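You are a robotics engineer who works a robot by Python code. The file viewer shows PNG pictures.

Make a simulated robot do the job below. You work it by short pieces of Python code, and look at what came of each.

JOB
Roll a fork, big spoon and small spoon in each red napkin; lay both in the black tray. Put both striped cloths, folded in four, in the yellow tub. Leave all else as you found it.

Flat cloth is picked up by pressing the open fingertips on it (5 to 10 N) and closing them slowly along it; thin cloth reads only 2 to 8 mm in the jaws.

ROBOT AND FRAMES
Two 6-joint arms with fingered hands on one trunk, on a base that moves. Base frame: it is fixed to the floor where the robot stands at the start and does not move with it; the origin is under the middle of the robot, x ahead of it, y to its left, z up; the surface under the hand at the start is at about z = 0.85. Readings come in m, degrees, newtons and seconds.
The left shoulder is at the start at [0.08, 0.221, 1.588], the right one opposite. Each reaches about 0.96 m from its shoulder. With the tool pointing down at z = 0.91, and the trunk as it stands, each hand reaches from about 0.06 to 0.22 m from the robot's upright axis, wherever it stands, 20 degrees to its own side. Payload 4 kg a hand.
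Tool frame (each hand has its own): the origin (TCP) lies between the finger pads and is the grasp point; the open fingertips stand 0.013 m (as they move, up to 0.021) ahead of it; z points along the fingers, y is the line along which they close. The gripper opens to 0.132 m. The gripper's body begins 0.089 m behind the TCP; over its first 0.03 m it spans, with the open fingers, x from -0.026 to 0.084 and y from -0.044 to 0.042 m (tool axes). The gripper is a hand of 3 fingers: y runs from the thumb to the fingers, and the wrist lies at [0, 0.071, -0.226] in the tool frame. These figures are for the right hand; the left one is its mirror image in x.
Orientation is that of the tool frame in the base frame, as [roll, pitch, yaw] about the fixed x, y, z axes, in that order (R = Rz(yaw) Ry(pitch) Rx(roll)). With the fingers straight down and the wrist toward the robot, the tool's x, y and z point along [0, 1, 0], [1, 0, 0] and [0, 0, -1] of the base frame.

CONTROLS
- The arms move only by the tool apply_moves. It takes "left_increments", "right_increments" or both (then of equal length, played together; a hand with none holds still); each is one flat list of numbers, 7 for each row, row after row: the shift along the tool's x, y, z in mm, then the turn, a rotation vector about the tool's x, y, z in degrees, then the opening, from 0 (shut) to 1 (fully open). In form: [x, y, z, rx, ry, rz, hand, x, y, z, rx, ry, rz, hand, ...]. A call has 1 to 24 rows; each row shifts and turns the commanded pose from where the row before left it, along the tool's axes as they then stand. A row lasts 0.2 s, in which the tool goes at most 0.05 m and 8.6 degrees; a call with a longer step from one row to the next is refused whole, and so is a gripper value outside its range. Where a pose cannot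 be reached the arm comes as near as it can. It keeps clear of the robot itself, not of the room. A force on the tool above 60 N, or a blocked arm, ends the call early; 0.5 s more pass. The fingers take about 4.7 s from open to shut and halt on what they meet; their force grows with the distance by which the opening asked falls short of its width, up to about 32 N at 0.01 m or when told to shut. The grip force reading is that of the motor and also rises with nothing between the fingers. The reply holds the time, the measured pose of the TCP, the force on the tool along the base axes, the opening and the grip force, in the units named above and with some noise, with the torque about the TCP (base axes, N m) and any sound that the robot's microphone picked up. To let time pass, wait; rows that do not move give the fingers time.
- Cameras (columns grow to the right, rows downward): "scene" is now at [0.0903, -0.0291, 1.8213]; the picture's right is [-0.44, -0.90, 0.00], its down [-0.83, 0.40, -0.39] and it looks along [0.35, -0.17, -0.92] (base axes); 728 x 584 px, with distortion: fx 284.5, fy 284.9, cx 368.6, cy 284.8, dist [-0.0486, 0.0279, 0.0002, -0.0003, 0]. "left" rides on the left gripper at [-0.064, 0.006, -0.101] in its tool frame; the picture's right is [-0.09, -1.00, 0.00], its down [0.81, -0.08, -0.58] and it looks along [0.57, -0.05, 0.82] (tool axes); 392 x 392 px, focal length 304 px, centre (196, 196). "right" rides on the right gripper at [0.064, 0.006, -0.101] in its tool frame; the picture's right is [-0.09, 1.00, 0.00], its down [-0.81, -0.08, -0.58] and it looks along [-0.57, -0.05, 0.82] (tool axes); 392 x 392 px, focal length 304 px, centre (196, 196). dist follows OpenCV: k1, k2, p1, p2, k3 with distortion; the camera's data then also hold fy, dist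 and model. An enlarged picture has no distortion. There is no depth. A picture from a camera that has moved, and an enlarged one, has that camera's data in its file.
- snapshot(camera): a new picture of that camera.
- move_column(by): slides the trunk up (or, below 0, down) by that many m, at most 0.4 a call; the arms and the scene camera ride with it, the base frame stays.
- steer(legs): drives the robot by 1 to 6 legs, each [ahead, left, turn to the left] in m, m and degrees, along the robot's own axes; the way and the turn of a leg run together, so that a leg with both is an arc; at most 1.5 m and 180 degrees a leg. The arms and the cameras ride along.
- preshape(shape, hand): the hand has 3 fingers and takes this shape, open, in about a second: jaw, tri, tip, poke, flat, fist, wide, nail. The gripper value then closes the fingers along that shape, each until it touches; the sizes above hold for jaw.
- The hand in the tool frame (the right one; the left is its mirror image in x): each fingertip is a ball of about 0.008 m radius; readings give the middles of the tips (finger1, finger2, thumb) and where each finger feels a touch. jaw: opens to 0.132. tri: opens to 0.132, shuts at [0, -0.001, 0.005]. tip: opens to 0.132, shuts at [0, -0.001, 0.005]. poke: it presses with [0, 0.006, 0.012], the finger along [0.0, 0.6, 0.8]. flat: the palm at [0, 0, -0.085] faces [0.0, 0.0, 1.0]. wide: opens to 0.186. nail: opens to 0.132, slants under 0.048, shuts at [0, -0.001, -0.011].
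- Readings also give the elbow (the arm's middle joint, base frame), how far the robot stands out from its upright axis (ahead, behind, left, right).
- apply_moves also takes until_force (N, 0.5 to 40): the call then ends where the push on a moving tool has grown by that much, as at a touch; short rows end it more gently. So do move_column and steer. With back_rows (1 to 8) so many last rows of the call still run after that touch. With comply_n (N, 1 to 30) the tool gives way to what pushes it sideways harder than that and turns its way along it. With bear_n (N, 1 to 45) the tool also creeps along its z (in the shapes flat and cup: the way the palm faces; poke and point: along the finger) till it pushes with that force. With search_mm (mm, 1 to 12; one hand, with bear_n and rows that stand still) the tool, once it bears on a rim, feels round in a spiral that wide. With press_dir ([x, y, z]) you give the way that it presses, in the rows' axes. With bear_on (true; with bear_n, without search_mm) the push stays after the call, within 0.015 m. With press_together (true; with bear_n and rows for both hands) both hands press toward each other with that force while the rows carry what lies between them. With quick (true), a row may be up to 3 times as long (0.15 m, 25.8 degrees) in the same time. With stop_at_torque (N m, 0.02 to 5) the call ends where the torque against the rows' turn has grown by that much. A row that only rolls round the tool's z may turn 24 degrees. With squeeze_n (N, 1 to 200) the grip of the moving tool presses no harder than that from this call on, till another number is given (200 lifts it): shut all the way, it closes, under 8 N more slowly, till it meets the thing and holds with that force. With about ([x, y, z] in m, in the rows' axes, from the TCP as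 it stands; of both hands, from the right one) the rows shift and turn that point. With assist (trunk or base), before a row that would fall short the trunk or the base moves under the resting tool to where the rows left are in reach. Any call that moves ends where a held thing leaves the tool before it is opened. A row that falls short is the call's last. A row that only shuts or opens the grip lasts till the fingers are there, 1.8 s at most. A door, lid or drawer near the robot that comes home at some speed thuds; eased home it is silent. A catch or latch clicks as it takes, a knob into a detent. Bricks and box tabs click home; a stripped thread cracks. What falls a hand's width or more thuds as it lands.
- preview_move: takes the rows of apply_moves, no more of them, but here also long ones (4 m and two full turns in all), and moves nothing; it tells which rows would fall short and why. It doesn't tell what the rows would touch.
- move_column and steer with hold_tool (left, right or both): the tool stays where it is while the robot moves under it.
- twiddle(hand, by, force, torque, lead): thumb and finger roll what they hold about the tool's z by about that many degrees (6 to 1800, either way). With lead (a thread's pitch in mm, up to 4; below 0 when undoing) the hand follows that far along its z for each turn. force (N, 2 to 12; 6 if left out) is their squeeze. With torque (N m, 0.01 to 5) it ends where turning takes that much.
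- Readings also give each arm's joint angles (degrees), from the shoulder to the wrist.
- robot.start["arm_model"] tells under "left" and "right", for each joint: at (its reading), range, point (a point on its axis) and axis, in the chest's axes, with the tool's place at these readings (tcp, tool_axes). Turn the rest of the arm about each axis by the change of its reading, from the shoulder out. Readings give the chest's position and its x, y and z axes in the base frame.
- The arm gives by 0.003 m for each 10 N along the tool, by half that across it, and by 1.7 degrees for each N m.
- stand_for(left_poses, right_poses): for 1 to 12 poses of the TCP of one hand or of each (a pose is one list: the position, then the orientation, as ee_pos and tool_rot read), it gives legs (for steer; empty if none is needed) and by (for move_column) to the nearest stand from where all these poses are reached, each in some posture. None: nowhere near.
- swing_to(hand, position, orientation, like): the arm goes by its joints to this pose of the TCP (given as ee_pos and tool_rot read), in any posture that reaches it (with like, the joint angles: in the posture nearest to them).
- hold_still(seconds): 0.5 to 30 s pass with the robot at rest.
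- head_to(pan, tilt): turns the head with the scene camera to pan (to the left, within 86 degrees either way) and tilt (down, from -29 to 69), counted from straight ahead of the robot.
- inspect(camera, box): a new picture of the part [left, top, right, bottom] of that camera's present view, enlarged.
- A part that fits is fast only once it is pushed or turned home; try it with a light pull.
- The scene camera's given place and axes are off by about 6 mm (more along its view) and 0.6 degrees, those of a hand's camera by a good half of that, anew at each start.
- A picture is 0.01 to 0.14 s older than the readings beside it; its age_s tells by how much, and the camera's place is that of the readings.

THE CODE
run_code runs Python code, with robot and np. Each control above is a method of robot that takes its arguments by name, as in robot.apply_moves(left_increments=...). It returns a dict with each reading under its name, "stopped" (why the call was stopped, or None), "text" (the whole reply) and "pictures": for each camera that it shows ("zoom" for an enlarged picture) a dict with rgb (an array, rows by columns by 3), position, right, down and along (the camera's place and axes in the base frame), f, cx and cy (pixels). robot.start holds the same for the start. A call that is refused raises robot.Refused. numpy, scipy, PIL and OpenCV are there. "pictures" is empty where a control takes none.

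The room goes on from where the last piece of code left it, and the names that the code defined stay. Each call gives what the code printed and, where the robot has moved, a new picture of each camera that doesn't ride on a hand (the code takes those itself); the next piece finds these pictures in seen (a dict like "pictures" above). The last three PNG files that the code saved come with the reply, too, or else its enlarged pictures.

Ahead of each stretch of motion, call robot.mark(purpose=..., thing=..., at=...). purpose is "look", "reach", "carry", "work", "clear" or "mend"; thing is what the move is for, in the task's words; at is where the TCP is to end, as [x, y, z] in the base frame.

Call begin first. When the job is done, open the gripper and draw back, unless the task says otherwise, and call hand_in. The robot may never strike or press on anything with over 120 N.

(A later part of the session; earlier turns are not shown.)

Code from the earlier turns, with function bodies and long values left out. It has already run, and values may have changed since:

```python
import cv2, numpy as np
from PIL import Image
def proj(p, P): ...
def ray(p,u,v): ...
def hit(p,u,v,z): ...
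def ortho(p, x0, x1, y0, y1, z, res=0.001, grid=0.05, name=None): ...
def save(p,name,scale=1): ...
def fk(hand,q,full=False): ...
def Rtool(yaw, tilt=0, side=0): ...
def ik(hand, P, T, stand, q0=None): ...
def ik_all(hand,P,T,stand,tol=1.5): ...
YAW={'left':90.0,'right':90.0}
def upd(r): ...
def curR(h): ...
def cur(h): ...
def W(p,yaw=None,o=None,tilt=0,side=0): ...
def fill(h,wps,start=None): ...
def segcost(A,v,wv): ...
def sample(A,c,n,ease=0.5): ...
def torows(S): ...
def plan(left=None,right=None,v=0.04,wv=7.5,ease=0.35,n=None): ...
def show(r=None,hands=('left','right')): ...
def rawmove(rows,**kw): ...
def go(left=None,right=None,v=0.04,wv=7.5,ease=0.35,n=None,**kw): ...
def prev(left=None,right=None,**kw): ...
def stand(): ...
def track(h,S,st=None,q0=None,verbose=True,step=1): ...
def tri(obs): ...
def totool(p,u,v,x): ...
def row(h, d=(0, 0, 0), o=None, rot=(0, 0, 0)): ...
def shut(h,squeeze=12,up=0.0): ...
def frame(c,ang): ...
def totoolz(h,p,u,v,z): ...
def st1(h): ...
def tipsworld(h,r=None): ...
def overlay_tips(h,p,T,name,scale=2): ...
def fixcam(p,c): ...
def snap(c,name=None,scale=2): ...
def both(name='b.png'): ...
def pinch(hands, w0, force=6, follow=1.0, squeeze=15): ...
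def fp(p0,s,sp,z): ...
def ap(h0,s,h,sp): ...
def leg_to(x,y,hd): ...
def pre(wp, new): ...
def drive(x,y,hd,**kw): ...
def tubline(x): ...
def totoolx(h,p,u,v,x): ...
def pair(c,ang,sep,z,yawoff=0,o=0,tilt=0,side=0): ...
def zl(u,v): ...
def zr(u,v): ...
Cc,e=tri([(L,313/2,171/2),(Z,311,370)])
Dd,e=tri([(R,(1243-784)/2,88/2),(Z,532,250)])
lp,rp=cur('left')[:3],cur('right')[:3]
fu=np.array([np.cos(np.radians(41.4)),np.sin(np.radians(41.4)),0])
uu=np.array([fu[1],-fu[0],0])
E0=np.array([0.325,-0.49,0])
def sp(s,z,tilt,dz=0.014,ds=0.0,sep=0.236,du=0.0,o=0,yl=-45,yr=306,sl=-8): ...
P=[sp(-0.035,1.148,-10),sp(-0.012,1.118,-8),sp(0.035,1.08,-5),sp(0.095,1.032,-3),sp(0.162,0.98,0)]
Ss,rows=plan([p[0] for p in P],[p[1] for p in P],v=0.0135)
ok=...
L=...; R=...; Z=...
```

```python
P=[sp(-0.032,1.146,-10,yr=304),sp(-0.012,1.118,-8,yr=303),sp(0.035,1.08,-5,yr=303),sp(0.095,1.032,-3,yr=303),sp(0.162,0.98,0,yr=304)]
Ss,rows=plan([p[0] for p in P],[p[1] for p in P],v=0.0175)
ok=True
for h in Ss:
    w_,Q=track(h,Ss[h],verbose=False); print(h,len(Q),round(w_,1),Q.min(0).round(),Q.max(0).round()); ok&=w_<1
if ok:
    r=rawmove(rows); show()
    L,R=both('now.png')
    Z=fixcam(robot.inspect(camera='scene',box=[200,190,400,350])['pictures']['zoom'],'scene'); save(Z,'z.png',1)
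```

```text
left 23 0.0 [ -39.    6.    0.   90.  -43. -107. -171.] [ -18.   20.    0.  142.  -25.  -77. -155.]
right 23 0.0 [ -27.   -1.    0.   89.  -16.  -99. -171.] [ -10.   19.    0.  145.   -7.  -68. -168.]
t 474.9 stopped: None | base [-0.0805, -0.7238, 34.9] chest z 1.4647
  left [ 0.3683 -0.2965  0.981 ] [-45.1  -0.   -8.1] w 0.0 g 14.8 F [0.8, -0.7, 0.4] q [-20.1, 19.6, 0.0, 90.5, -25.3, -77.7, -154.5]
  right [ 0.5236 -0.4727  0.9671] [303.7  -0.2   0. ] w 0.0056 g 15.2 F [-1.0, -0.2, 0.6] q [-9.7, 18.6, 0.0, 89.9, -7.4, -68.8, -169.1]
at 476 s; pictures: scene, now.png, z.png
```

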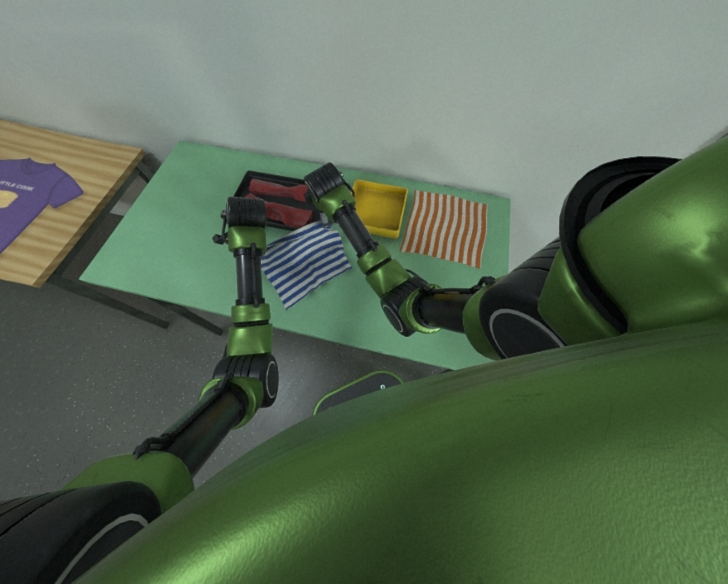

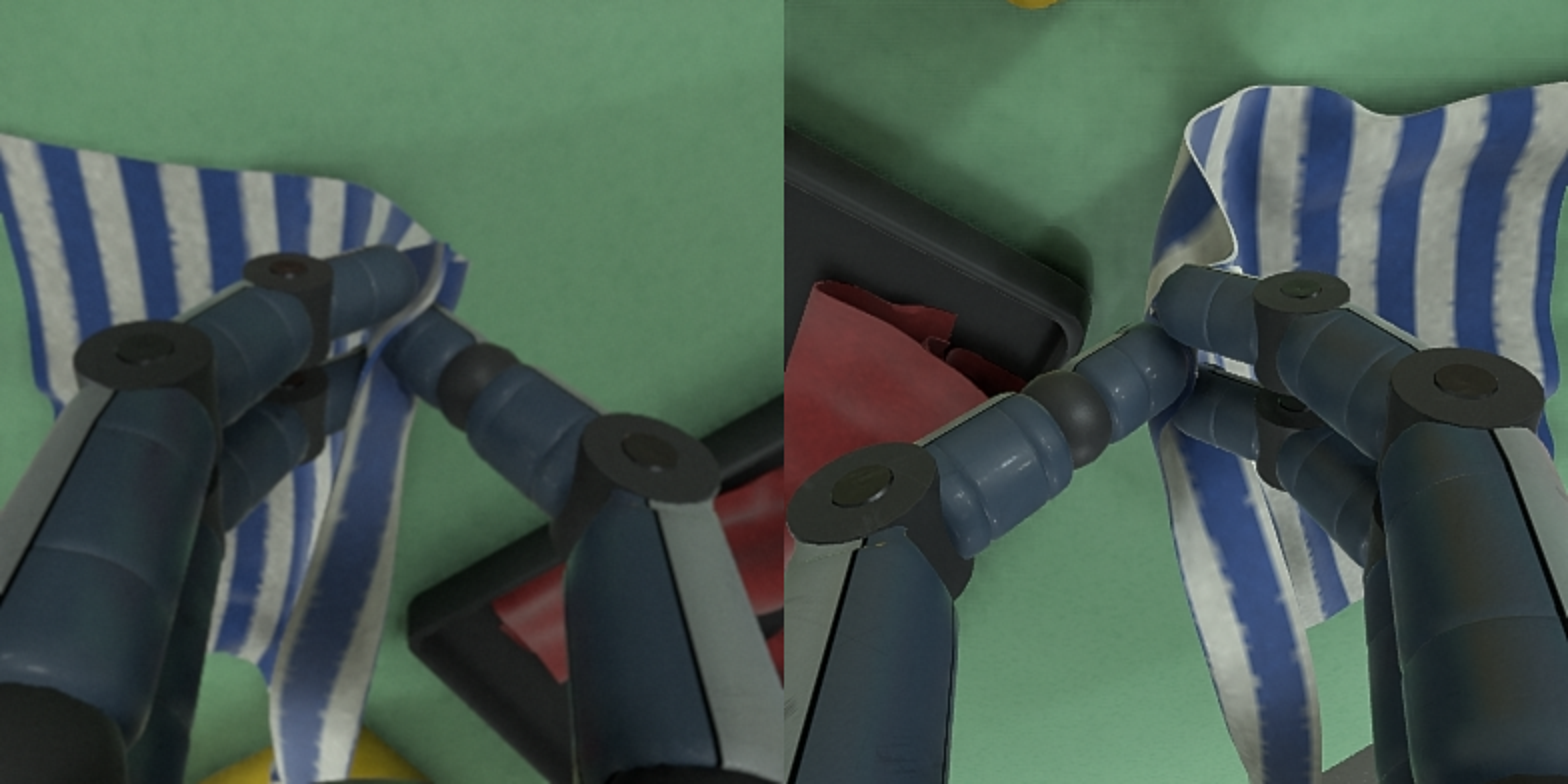

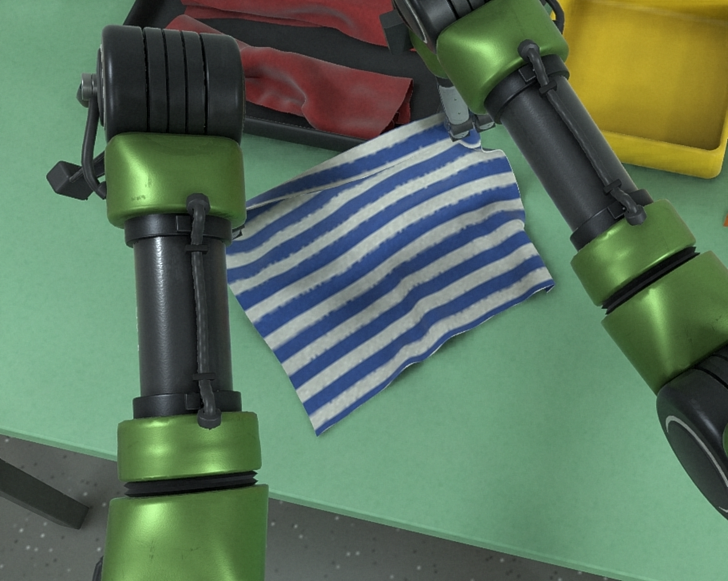

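```python
def orthor(p,c,f,s0,s1,u0,u1,z,res=0.0005,grid=0.02):
    # up = +f, right = +u (u = f turned 90 degrees to the right)
    f=np.array([f[0],f[1],0.]); u=np.array([f[1],-f[0],0]); c=np.array([c[0],c[1],z])
    ss=np.arange(s1,s0,-res); us=np.arange(u0,u1,res); Sg,Ug=np.meshgrid(ss,us,indexing='ij')
    uv=proj(p,c+Sg[...,None]*f+Ug[...,None]*u).astype(np.float32)
    im=cv2.remap(np.ascontiguousarray(p['rgb']),uv[...,0],uv[...,1],cv2.INTER_CUBIC); ov=im.copy()
    gs=np.arange(np.ceil(s0/grid)*grid,s1,grid); gu=np.arange(np.ceil(u0/grid)*grid,u1,grid)
    for g in gs: r_=int(round((s1-g)/res)); cv2.line(ov,(0,r_),(im.shape[1],r_),(255,0,0),1)
    for g in gu: c_=int(round((g-u0)/res)); cv2.line(ov,(c_,0),(c_,im.shape[0]),(255,0,0),1)
    im=cv2.addWeighted(ov,0.25,im,0.75,0)
    for g in gs: cv2.putText(im,'%.2f'%g,(2,int(round((s1-g)/res))-2),cv2.FONT_HERSHEY_SIMPLEX,0.36,(255,255,0),1,cv2.LINE_AA)
    for g in gu: cv2.putText(im,'%.2f'%g,(int(round((g-u0)/res))+2,11),cv2.FONT_HERSHEY_SIMPLEX,0.33,(255,255,0),1,cv2.LINE_AA)
    return im
Z2=fixcam(robot.inspect(camera='scene',box=[255,215,375,311])['pictures']['zoom'],'scene')
a=orthor(Z2,E0,fu,-0.05,0.2,-0.19,0.19,0.854); b=orthor(L,E0,fu,-0.05,0.2,-0.19,0.19,0.854); c=orthor(R,E0,fu,-0.05,0.2,-0.19,0.19,0.854)
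Image.fromarray(np.vstack([np.hstack([a,np.array(Image.fromarray(Z2['rgb']).resize((a.shape[1],a.shape[0])))]),np.hstack([b,c])])).save('o.png')
```

```text
at 479 s; pictures: o.png
```

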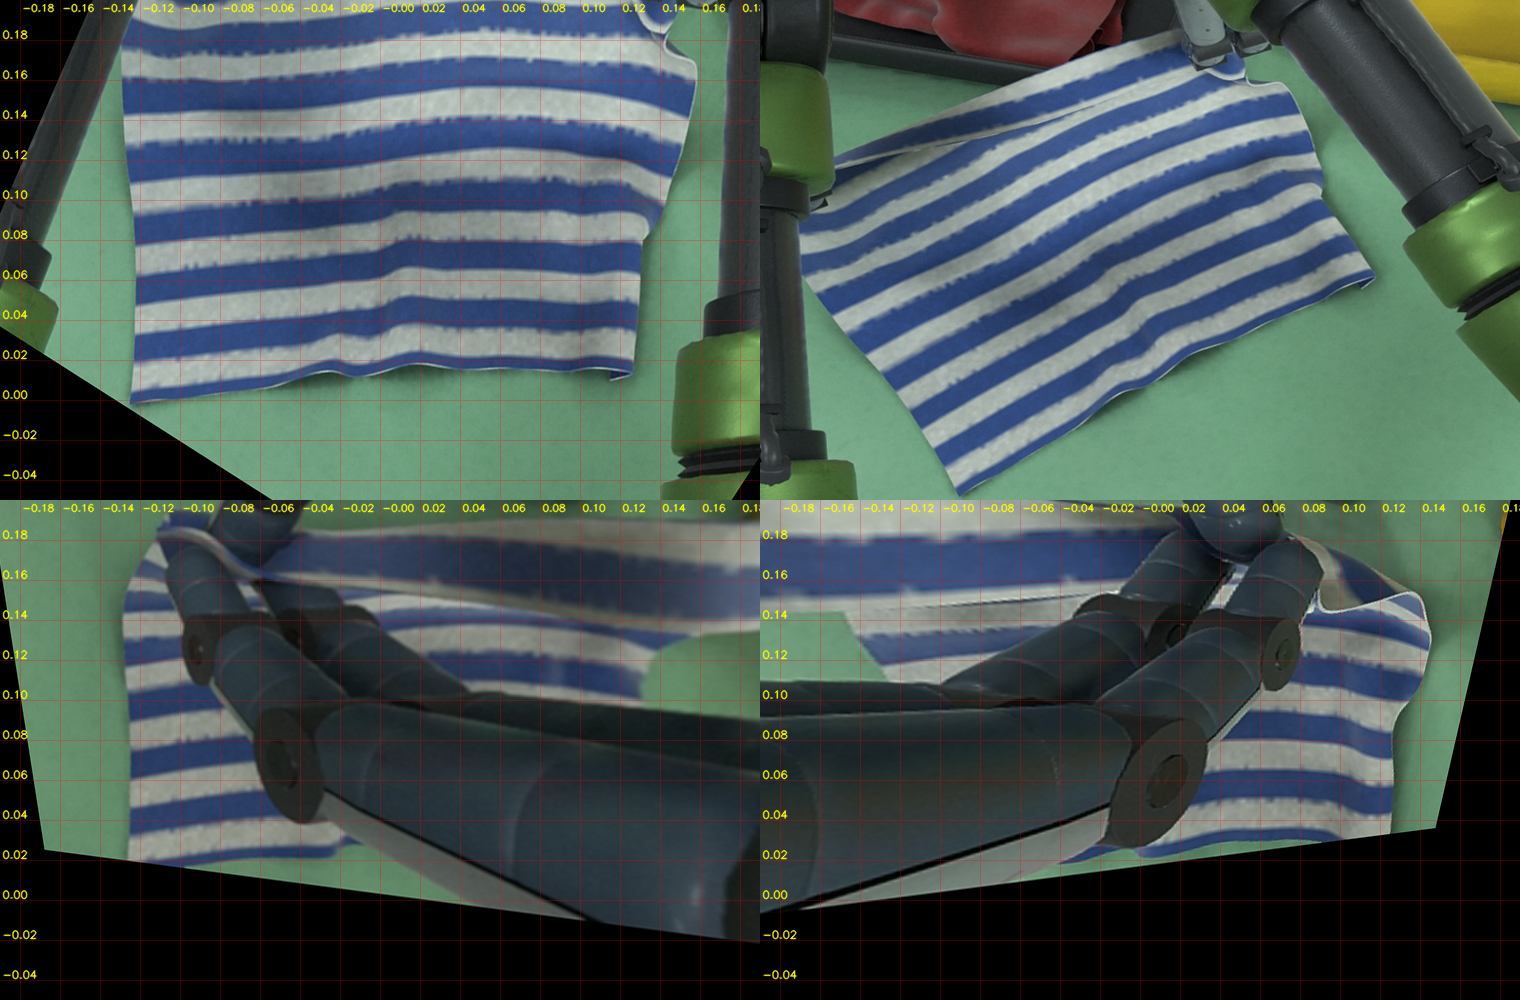

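```python
def sp2(sl_,zl_,tl,sr_,zr_,tr,uL=-0.1155,D=0.2355,o=0,yl=-42,yr=306,sdl=-3):
    su=np.sqrt(D**2-(sl_-sr_)**2-(zl_-zr_)**2)
    return W(E0+sl_*fu+uL*uu+[0,0,zl_],yl,o,tl,sdl), W(E0+sr_*fu+(uL+su)*uu+[0,0,zr_],yr,o,tr,0)
P=[sp2(0.125,0.973,-4,0.140,0.948,0,uL=-0.117,sdl=-7),sp2(0.075,0.948,-12,0.098,0.926,-2,uL=-0.116,sdl=-5),sp2(0.037,0.91,-20,0.064,0.902,-3,yr=307),sp2(0.027,0.892,-23,0.060,0.892,-3,yr=307),sp2(0.026,0.879,-24,0.067,0.877,-3,yr=307,sdl=-1)]
Ss,rows=plan([p[0] for p in P],[p[1] for p in P],v=0.009,wv=4,ease=0.4)
ok=True
for h in Ss:
    w_,Q=track(h,Ss[h],verbose=False); print(h,len(Q),round(w_,1),Q.min(0).round(),Q.max(0).round()); ok&=w_<1
print(np.linalg.norm(Ss['left'][:,:3]-Ss['right'][:,:3],axis=1).round(3))
robot.mark(purpose='work',thing='blue striped cloth',at=[round(float(x),3) for x in P[-1][1][:3]])
if ok:
    r=rawmove(rows); show()
    L,R=both('now.png')
    Z2=fixcam(robot.inspect(camera='scene',box=[245,215,385,327])['pictures']['zoom'],'scene'); save(Z2,'z.png',1)
    a=orthor(Z2,E0,fu,-0.05,0.2,-0.19,0.19,0.858); Image.fromarray(a).save('o.png')
```

```text
left 22 0.0 [ -37.  -11.    0.   90.  -57.  -78. -155.] [ -20.   20.    0.  107.  -25.  -55. -112.]
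right 22 0.0 [ -11.   -0.    0.   89.   -8.  -69. -171.] [ -10.   19.    0.  101.   -6.  -55. -169.]
[0.235 0.235 0.235 0.235 0.235 0.235 0.236 0.236 0.236 0.236 0.236 0.236 0.236 0.236 0.236 0.236 0.235 0.235 0.235 0.235 0.235 0.236]
t 484.2 stopped: None | base [-0.0805, -0.7238, 34.9] chest z 1.4647
  left [ 0.2688 -0.3861  0.8783] [-42.1 -24.1  -1. ] w 0.0 g 15.3 F [1.8, -1.4, 0.6] q [-36.6, -11.1, 0.0, 101.9, -57.5, -55.5, -111.4]
  right [ 0.4529 -0.5325  0.8771] [307.1  -2.7   0.2] w 0.0056 g 14.8 F [-0.6, 0.2, 0.5] q [-10.3, 1.4, 0.0, 96.5, -6.7, -55.5, -170.4]
at 485 s; pictures: scene, now.png, z.png, o.png
```

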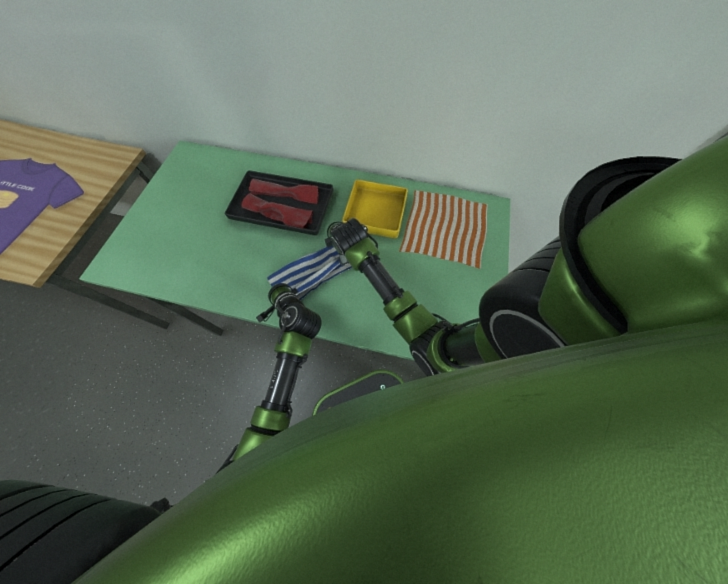

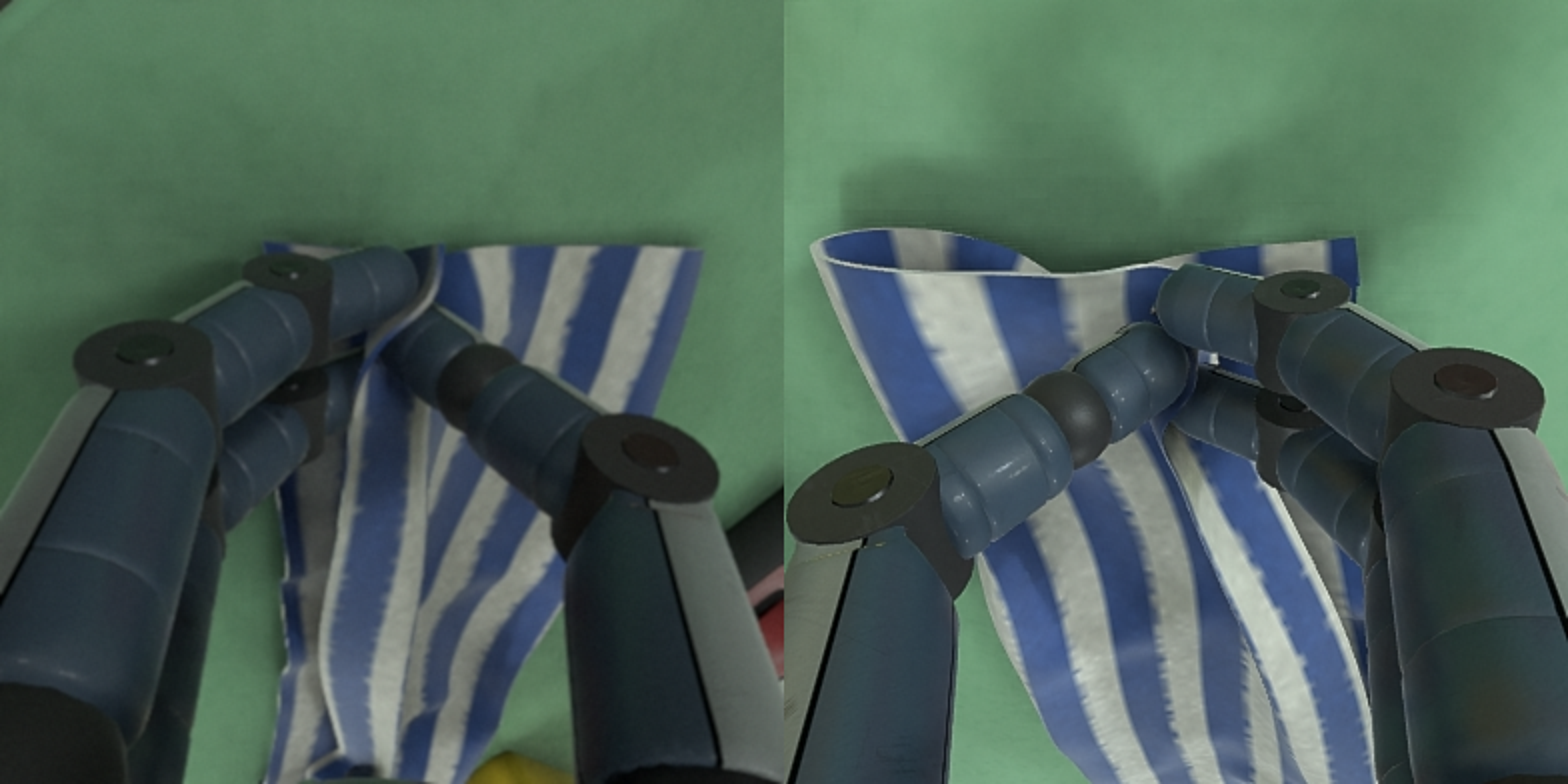

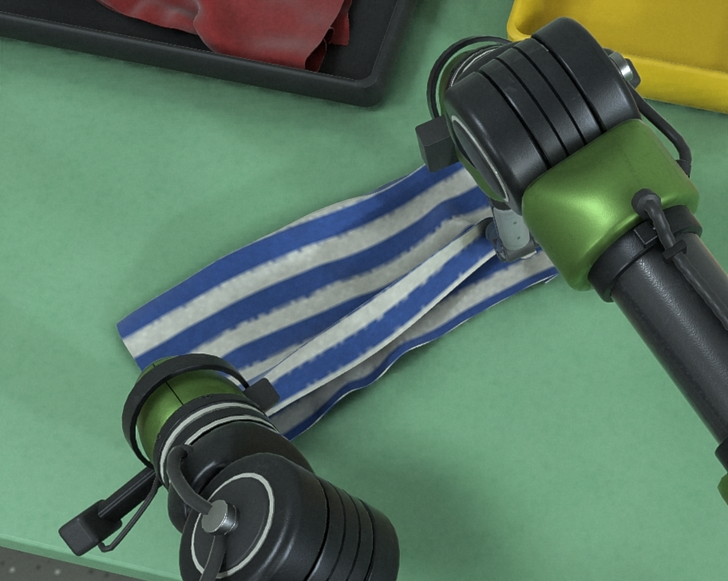

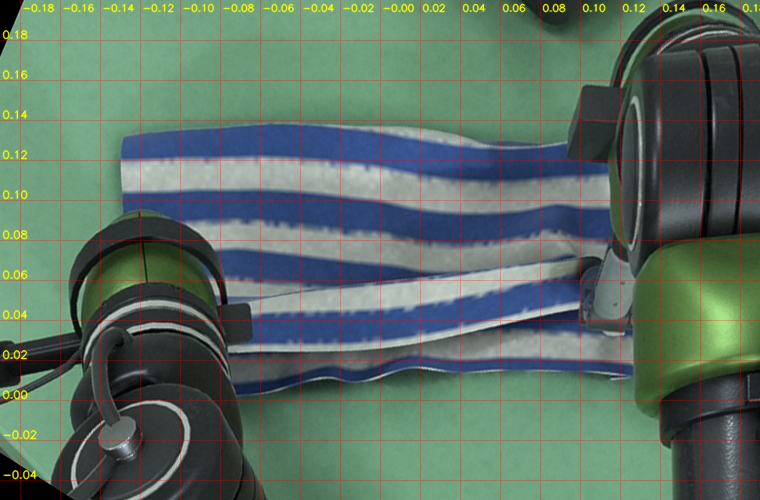

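```python
def sp3(sl_,zl_,tl,sr_,zr_,tr,o,uL=-0.1155,uR=0.1165):
    return W(E0+sl_*fu+uL*uu+[0,0,zl_],-42,o,tl,-1), W(E0+sr_*fu+uR*uu+[0,0,zr_],306,o,tr,0)
P=[sp3(0.020,0.878,-20,0.060,0.878,-4,0.07),sp3(0.009,0.877,-14,0.047,0.878,-5,0.14),sp3(-0.004,0.878,-10,0.030,0.879,-6,0.2),sp3(-0.018,0.888,-6,0.012,0.888,-6,0.22),sp3(-0.025,0.925,-3,-0.005,0.925,-4,0.25)]
Ss,rows=plan([p[0] for p in P],[p[1] for p in P],v=0.007,wv=3,ease=0.3)
ok=True
for h in Ss:
    w_,Q=track(h,Ss[h],verbose=False); print(h,len(Q),round(w_,1),Q.min(0).round(),Q.max(0).round()); ok&=w_<1
robot.mark(purpose='clear',thing='blue striped cloth',at=[round(float(x),3) for x in P[-1][1][:3]])
if ok:
    r=rawmove(rows); show()
    L,R=both('now.png')
    Z2=fixcam(robot.inspect(camera='scene',box=[245,215,385,327])['pictures']['zoom'],'scene'); save(Z2,'z.png',1)
    a=orthor(Z2,E0,fu,-0.05,0.2,-0.19,0.19,0.858); b=orthor(L,E0,fu,-0.05,0.2,-0.19,0.19,0.858); c=orthor(R,E0,fu,-0.05,0.2,-0.19,0.19,0.858)
    Image.fromarray(np.vstack([np.hstack([a,a*0]),np.hstack([b,c])])).save('o.png')
```

```text
left 16 0.0 [ -36.  -11.    0.  102.  -57.  -76. -135.] [ -33.   -9.    0.  115.  -31.  -55. -112.]
right 16 0.0 [ -12.  -10.    0.   96.   -9.  -62. -170.] [ -11.    1.    0.  115.   -7.  -52. -167.]
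t 489.1 stopped: None | base [-0.0805, -0.7238, 34.9] chest z 1.4647
  left [ 0.2298 -0.4194  0.9253] [-42.   -2.8  -1. ] w 0.0332 g 0.1 F [0.5, 0.1, -0.2] q [-32.6, -8.8, 0.0, 115.1, -30.8, -76.0, -135.2]
  right [ 0.3982 -0.5815  0.924 ] [306.1  -4.2  -0.1] w 0.0307 g 0.0 F [0.3, -0.8, -0.2] q [-11.3, -9.9, 0.0, 115.6, -7.8, -62.0, -169.1]
at 489 s; pictures: scene, now.png, z.png, o.png
```

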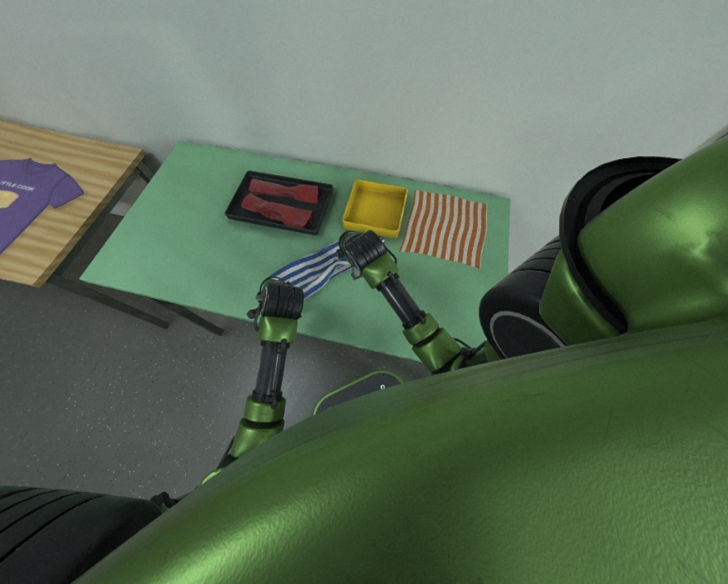

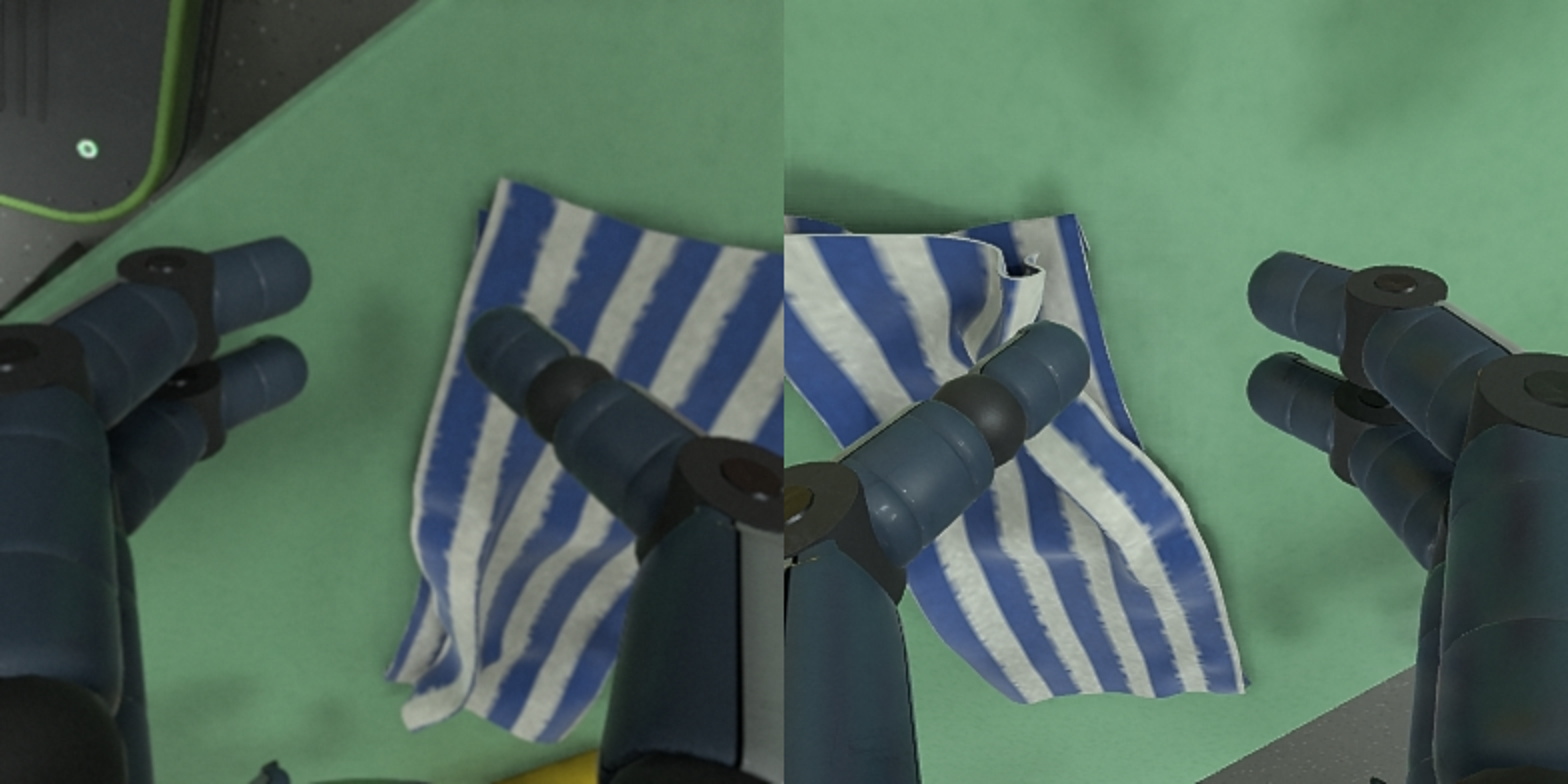

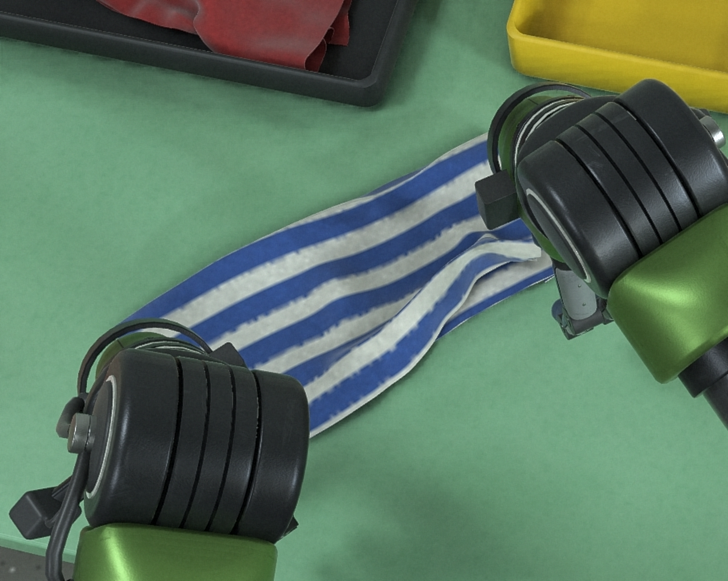

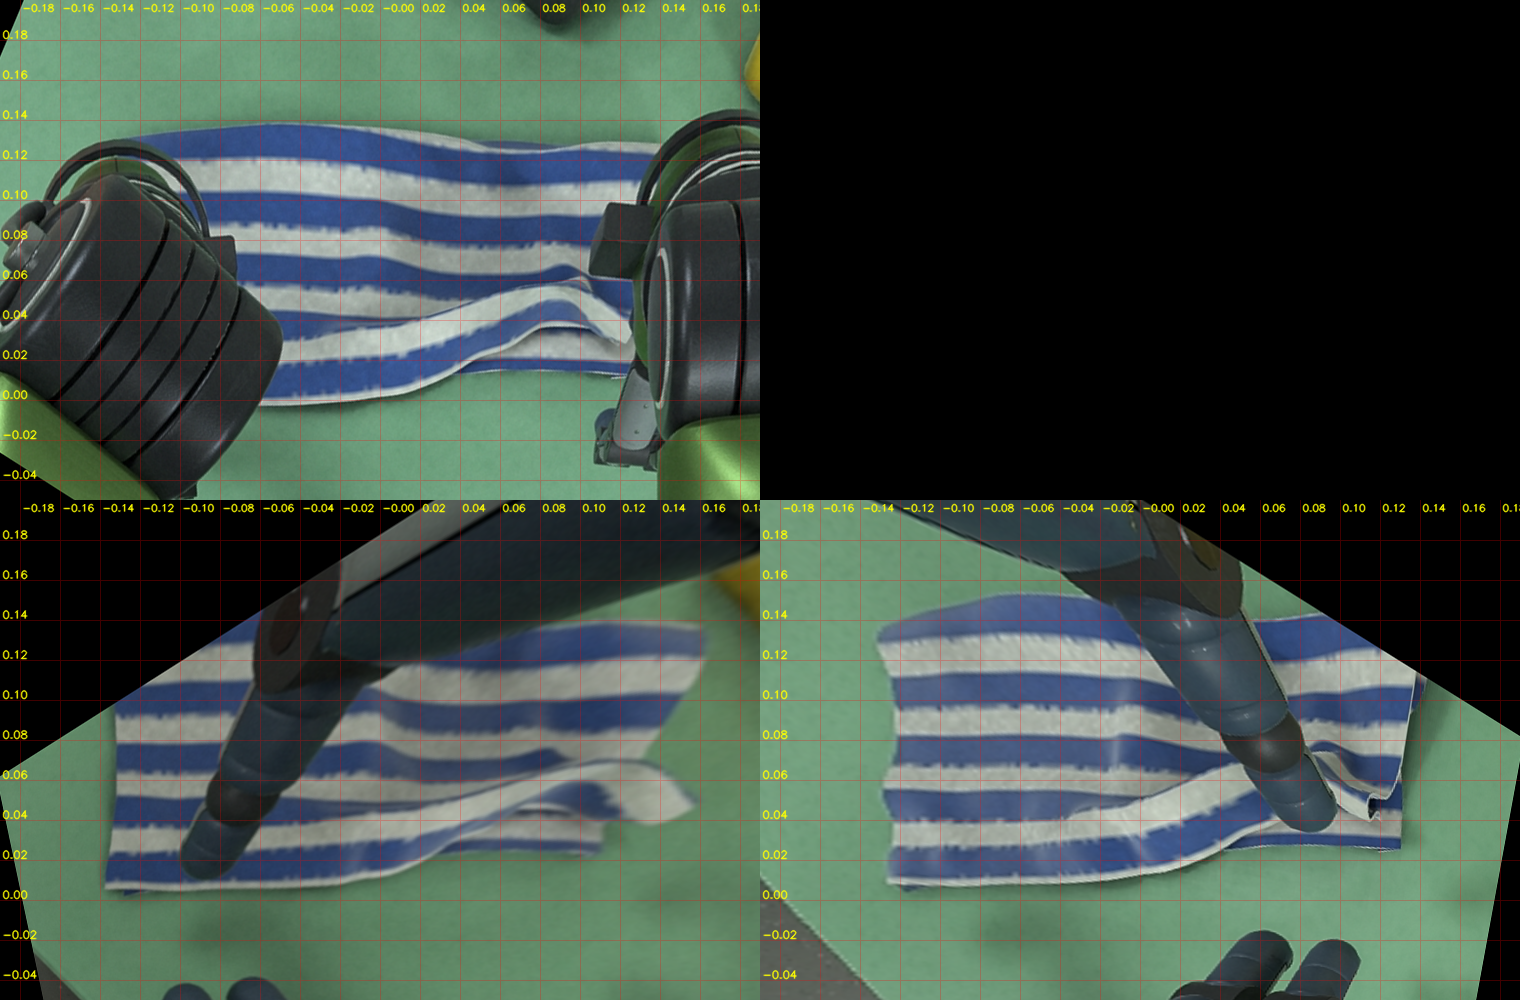

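```python
ZR=fixcam(robot.inspect(camera='right',box=[50,90,180,220])['pictures']['zoom'],'right')
ZL=fixcam(robot.inspect(camera='left',box=[170,250,300,380])['pictures']['zoom'],'left')
Image.fromarray(np.hstack([np.rot90(ZL['rgb'],2),ZR['rgb']])).resize((1568,784),Image.BICUBIC).save('z.png')
Z3=fixcam(robot.inspect(camera='scene',box=[315,243,365,283])['pictures']['zoom'],'scene'); save(Z3,'s.png',1)
```

```text
at 489 s; pictures: z.png, s.png
```

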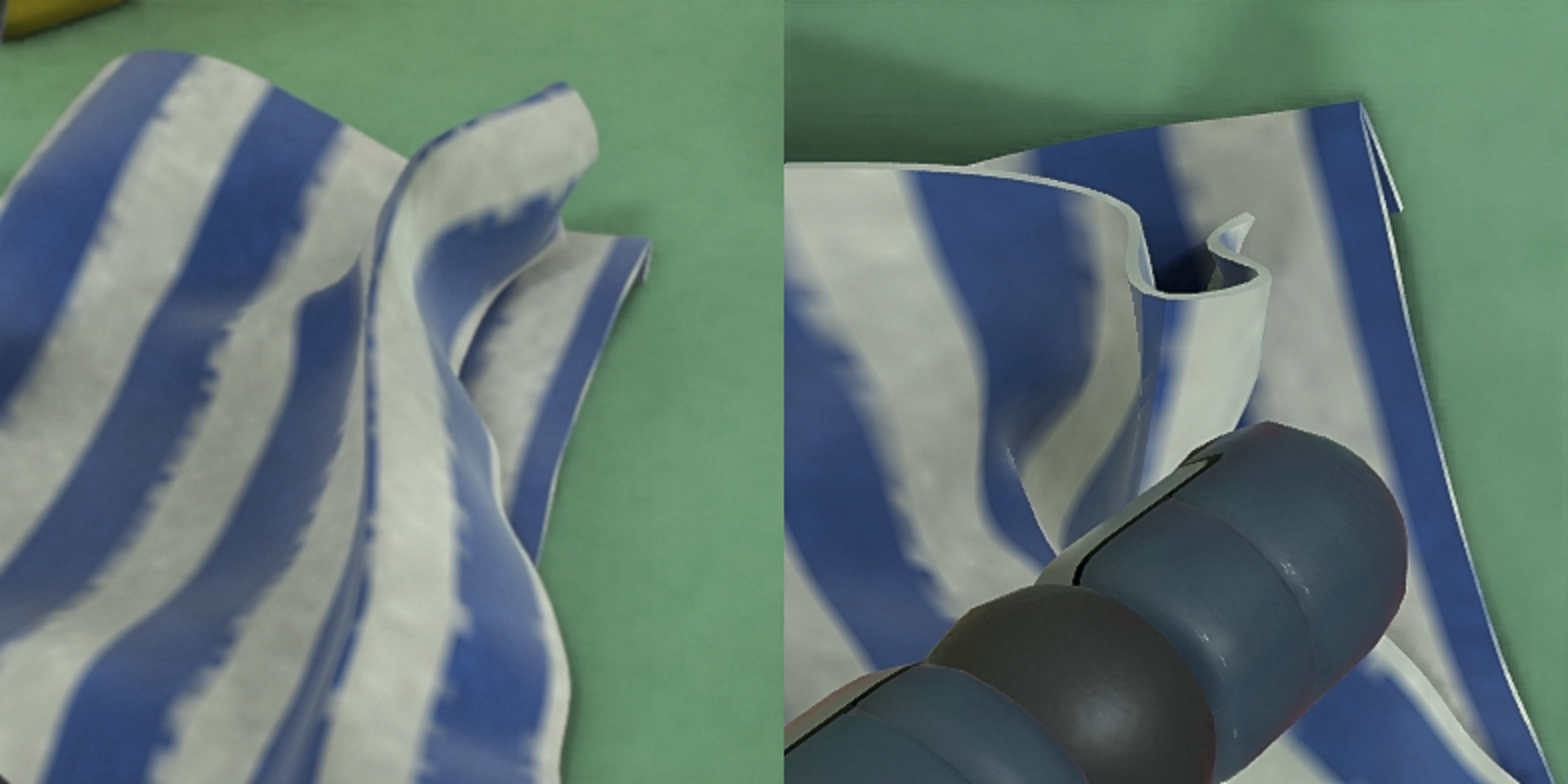

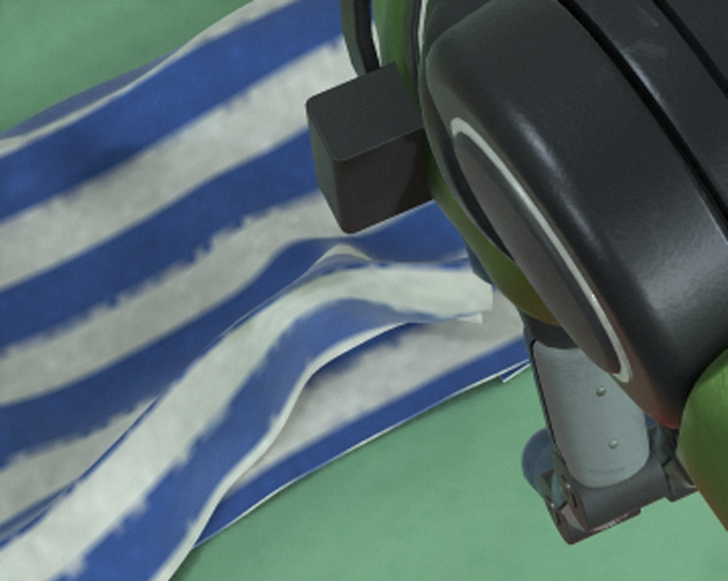

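```python
def drive2(x,y,hd,n=2,**kw):
    s=stand(); legs=[]
    dh=(hd-s[2])/n; d=np.array([x-s[0],y-s[1]])/n; th=np.radians(dh); k=1 if abs(th)<1e-3 else (th/2)/np.sin(th/2)
    for i in range(n):
        a=np.radians(s[2]+dh*(i+0.5))
        legs.append([float(k*(d[0]*np.cos(a)+d[1]*np.sin(a))),float(k*(-d[0]*np.sin(a)+d[1]*np.cos(a))),float(dh)])
    r=upd(robot.steer(legs=legs,**kw))
    for h in YAW: YAW[h]+=stand()[2]-s[2]
    show(r); return r
PC=E0+0.083*fu+0.002*uu; print(PC)
new=(-0.045,-0.06,-41,1.4647)
for z in (0.87,1.02):
    l,r_=pair(PC[:2],-138.6,0.082,z,0,0.3,1,6); track('left',[l],st=new); track('right',[r_],st=new)
robot.mark(purpose='reach',thing='blue striped cloth',at=[0.358,-0.464,0.872])
r=drive2(*new[:3])
L,R=both('now.png')
Z2=fixcam(robot.inspect(camera='scene',box=[230,200,390,328])['pictures']['zoom'],'scene'); save(Z2,'z.png',1)
```

```text
[ 0.3886 -0.4366  0.    ]
[   0.419   -0.409    0.87  -138.6      1.       6.   ] [ -19.   12.   83.   -3.  -55. -166.] 0.0
[  0.358  -0.464   0.87  221.4     1.     -6.   ] [ -22.   10.   84.  -16.  -59. -144.] 0.0
[   0.419   -0.409    1.02  -138.6      1.       6.   ] [ -19.   16.  102.   -2.  -79. -167.] 0.0
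[  0.358  -0.464   1.02  221.4     1.     -6.   ] [ -22.   15.  104.  -14.  -82. -151.] 0.0
t 493.7 stopped: None | base [-0.0415, -0.0544, -41.0] chest z 1.4647
  left [ 0.3291 -0.2833  0.9253] [-117.9   -2.8   -1. ] w 0.0332 g 0.0 F [-0.1, -0.1, 0.3] q [-32.6, -8.9, 0.0, 115.1, -30.8, -76.0, -135.2]
  right [ 0.2133 -0.4864  0.9245] [230.3  -4.2  -0.1] w 0.0307 g 0.0 F [-1.1, -0.4, 0.2] q [-11.3, -9.9, 0.0, 115.6, -7.7, -62.0, -169.2]
at 494 s; pictures: scene, now.png, z.png
```

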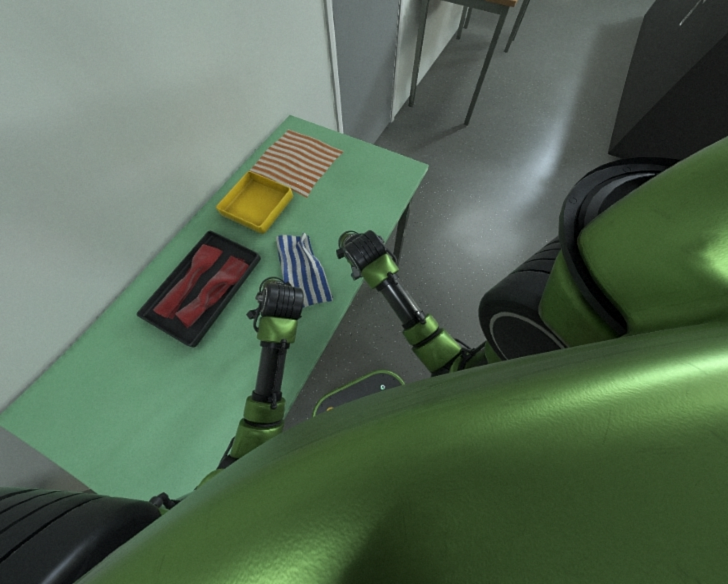

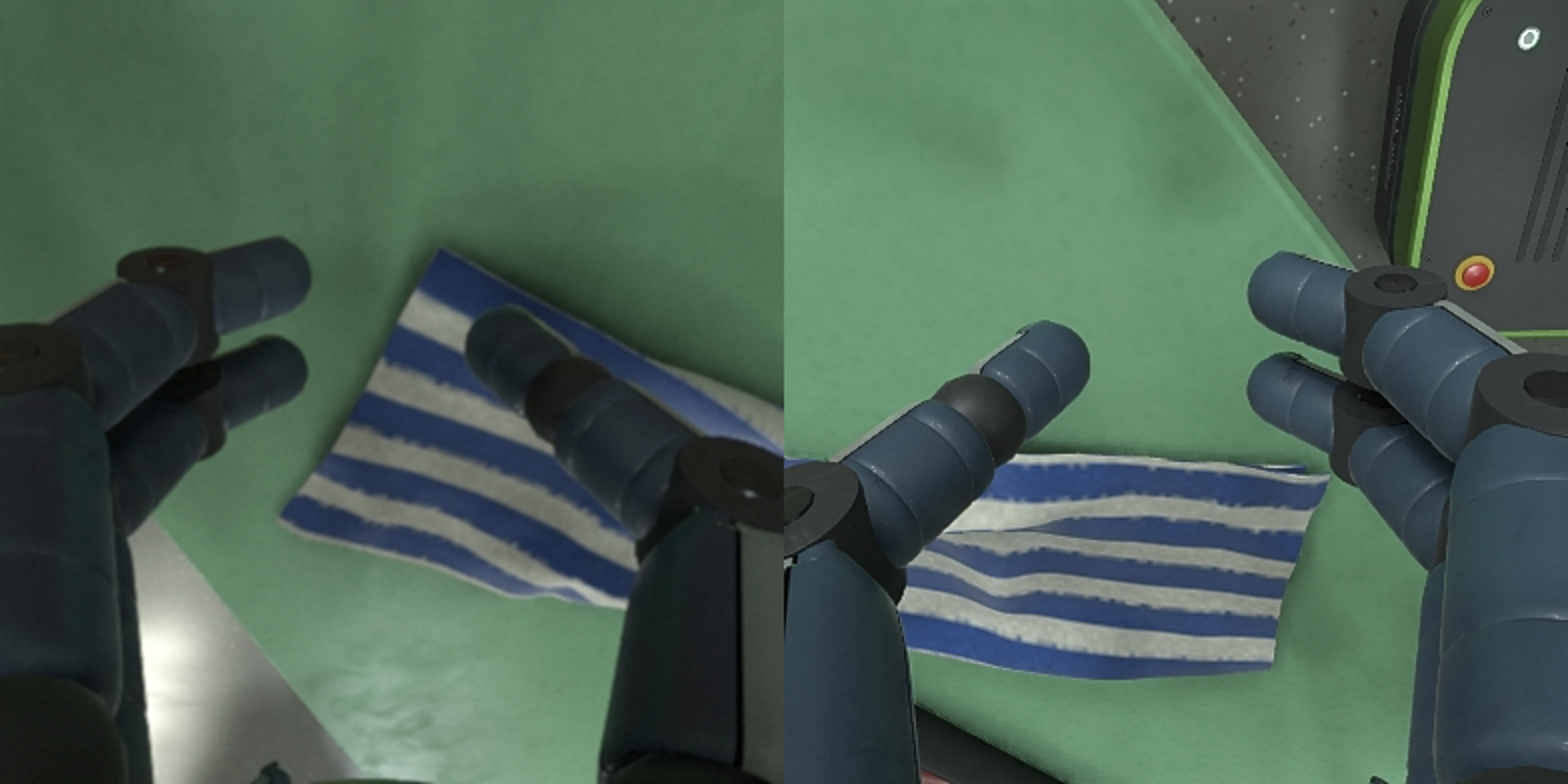

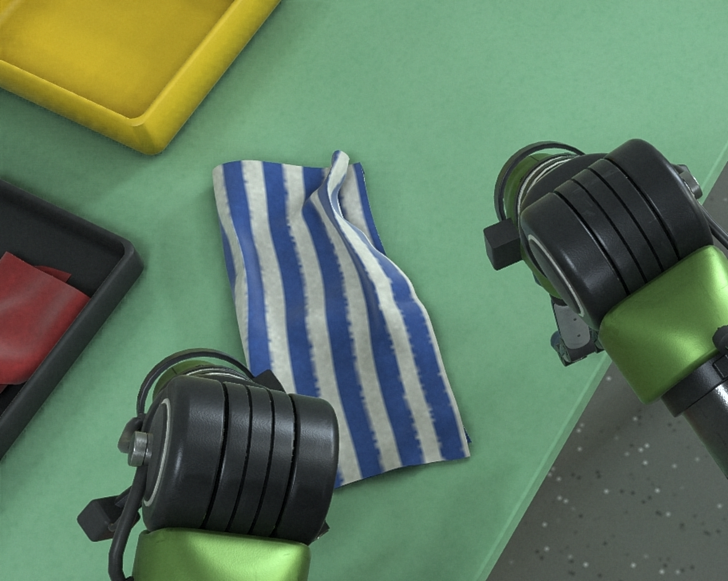

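```python
a=orthor(Z2,E0,fu,-0.05,0.2,-0.19,0.19,0.858); b=orthor(L,E0,fu,-0.05,0.2,-0.19,0.19,0.858); c=orthor(R,E0,fu,-0.05,0.2,-0.19,0.19,0.858)
Image.fromarray(np.vstack([np.hstack([a,a*0]),np.hstack([b,c])])).save('o.png')
```

```text
at 494 s; pictures: o.png
```

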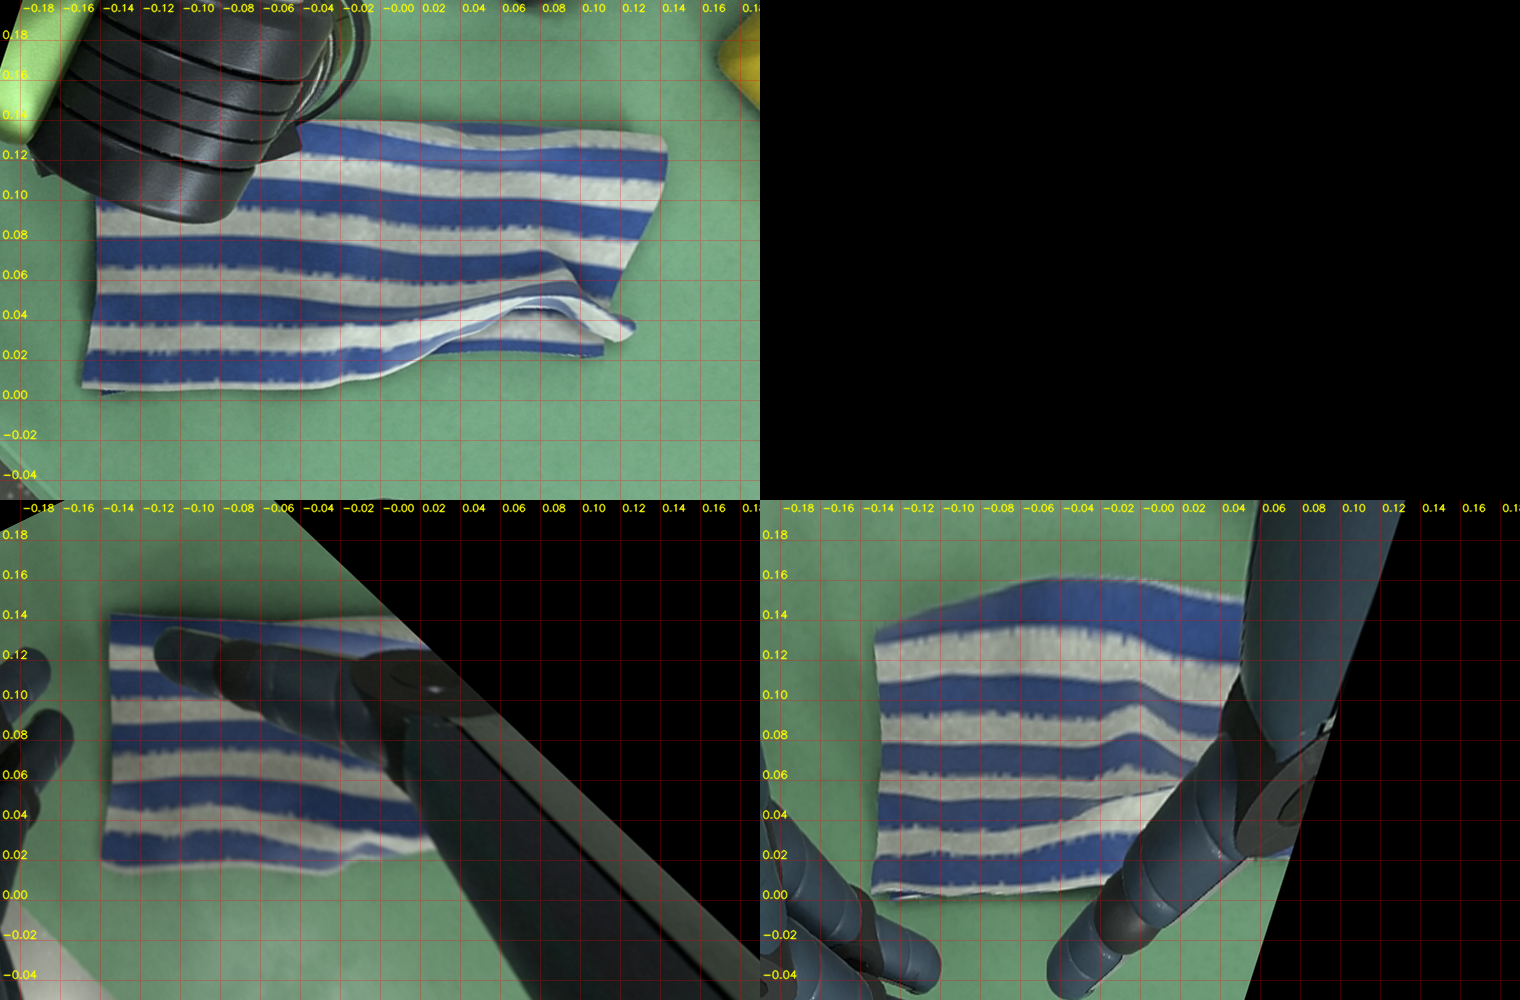

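```python
def hp(s,u_,z,yaw,o,t,sd): return W(E0+s*fu+u_*uu+[0,0,z],yaw,o,t,sd)
wl=[hp(0.135,-0.04,0.915,-132,0.32,0,5),hp(0.120,0.0,0.895,-138.6,0.335,1,7),hp(0.119,0.003,0.874,-138.6,0.335,1,7)]
wr=[hp(0.01,-0.015,0.915,224,0.32,0,-5),hp(0.040,-0.001,0.895,221.4,0.335,1,-7),hp(0.042,0.0,0.874,221.4,0.335,1,-7)]
Ss,rows=plan(wl,wr,v=0.013,wv=5,ease=0.6)
ok=True
for h in Ss:
    w_,Q=track(h,Ss[h],verbose=False); print(h,len(Q),round(w_,1),Q.min(0).round(),Q.max(0).round()); ok&=w_<1
robot.mark(purpose='reach',thing='blue striped cloth',at=[round(float(x),3) for x in wr[-1][:3]])
if ok:
    r=rawmove(rows); st1('left'); st1('right')
    L0,R0=both('before.png')
    robot.mark(purpose='work',thing='blue striped cloth',at=[round(float(x),3) for x in wr[-1][:3]])
    r=go([hp(0.119,0.003,0.870,-138.6,0.335,1,7)],[hp(0.042,0.0,0.870,221.4,0.335,1,-7)],v=0.003,ease=0)
    r=pinch(['left','right'],0.044,force=8,follow=0.0)
    L,R=both('now.png')
```

```text
left 15 0.0 [ -32.   -9.    0.   82.  -31.  -76. -165.] [ -19.   13.    0.  115.   -3.  -56. -135.]
right 15 0.0 [ -21.  -10.    0.   86.  -14.  -65. -169.] [ -11.   10.    0.  115.   -8.  -59. -146.]
[0.4163, -0.4139, 0.8739] w 0.0431 g 0.0 F [0.3, 0.0, 0.6] touch None tips [[-0.0119, 0.0293, 0.0051], [0.0111, 0.0301, 0.0061], [0.0001, -0.0309, 0.003]]
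[0.3562, -0.4628, 0.8741] w 0.0428 g 0.1 F [-1.1, -0.1, 0.1] touch None tips [[0.0125, 0.0297, 0.005], [-0.012, 0.0302, 0.0048], [0.0002, -0.0312, 0.0044]]
[0.4151, -0.4152, 0.8642] w 0.0081 g 15.3 F [-0.2, 1.5, 8.5] touch None tips [[-0.0121, 0.0083, 0.0038], [0.0123, 0.0084, 0.0039], [-0.0005, -0.005, 0.0008]]
[0.3571, -0.4608, 0.8642] w 0.009 g 14.8 F [-1.5, 1.2, 7.5] touch None tips [[0.0113, 0.01, 0.0028], [-0.0129, 0.0071, 0.0027], [0.0, -0.0065, 0.0004]]
at 503 s; pictures: scene, before.png, now.png
```

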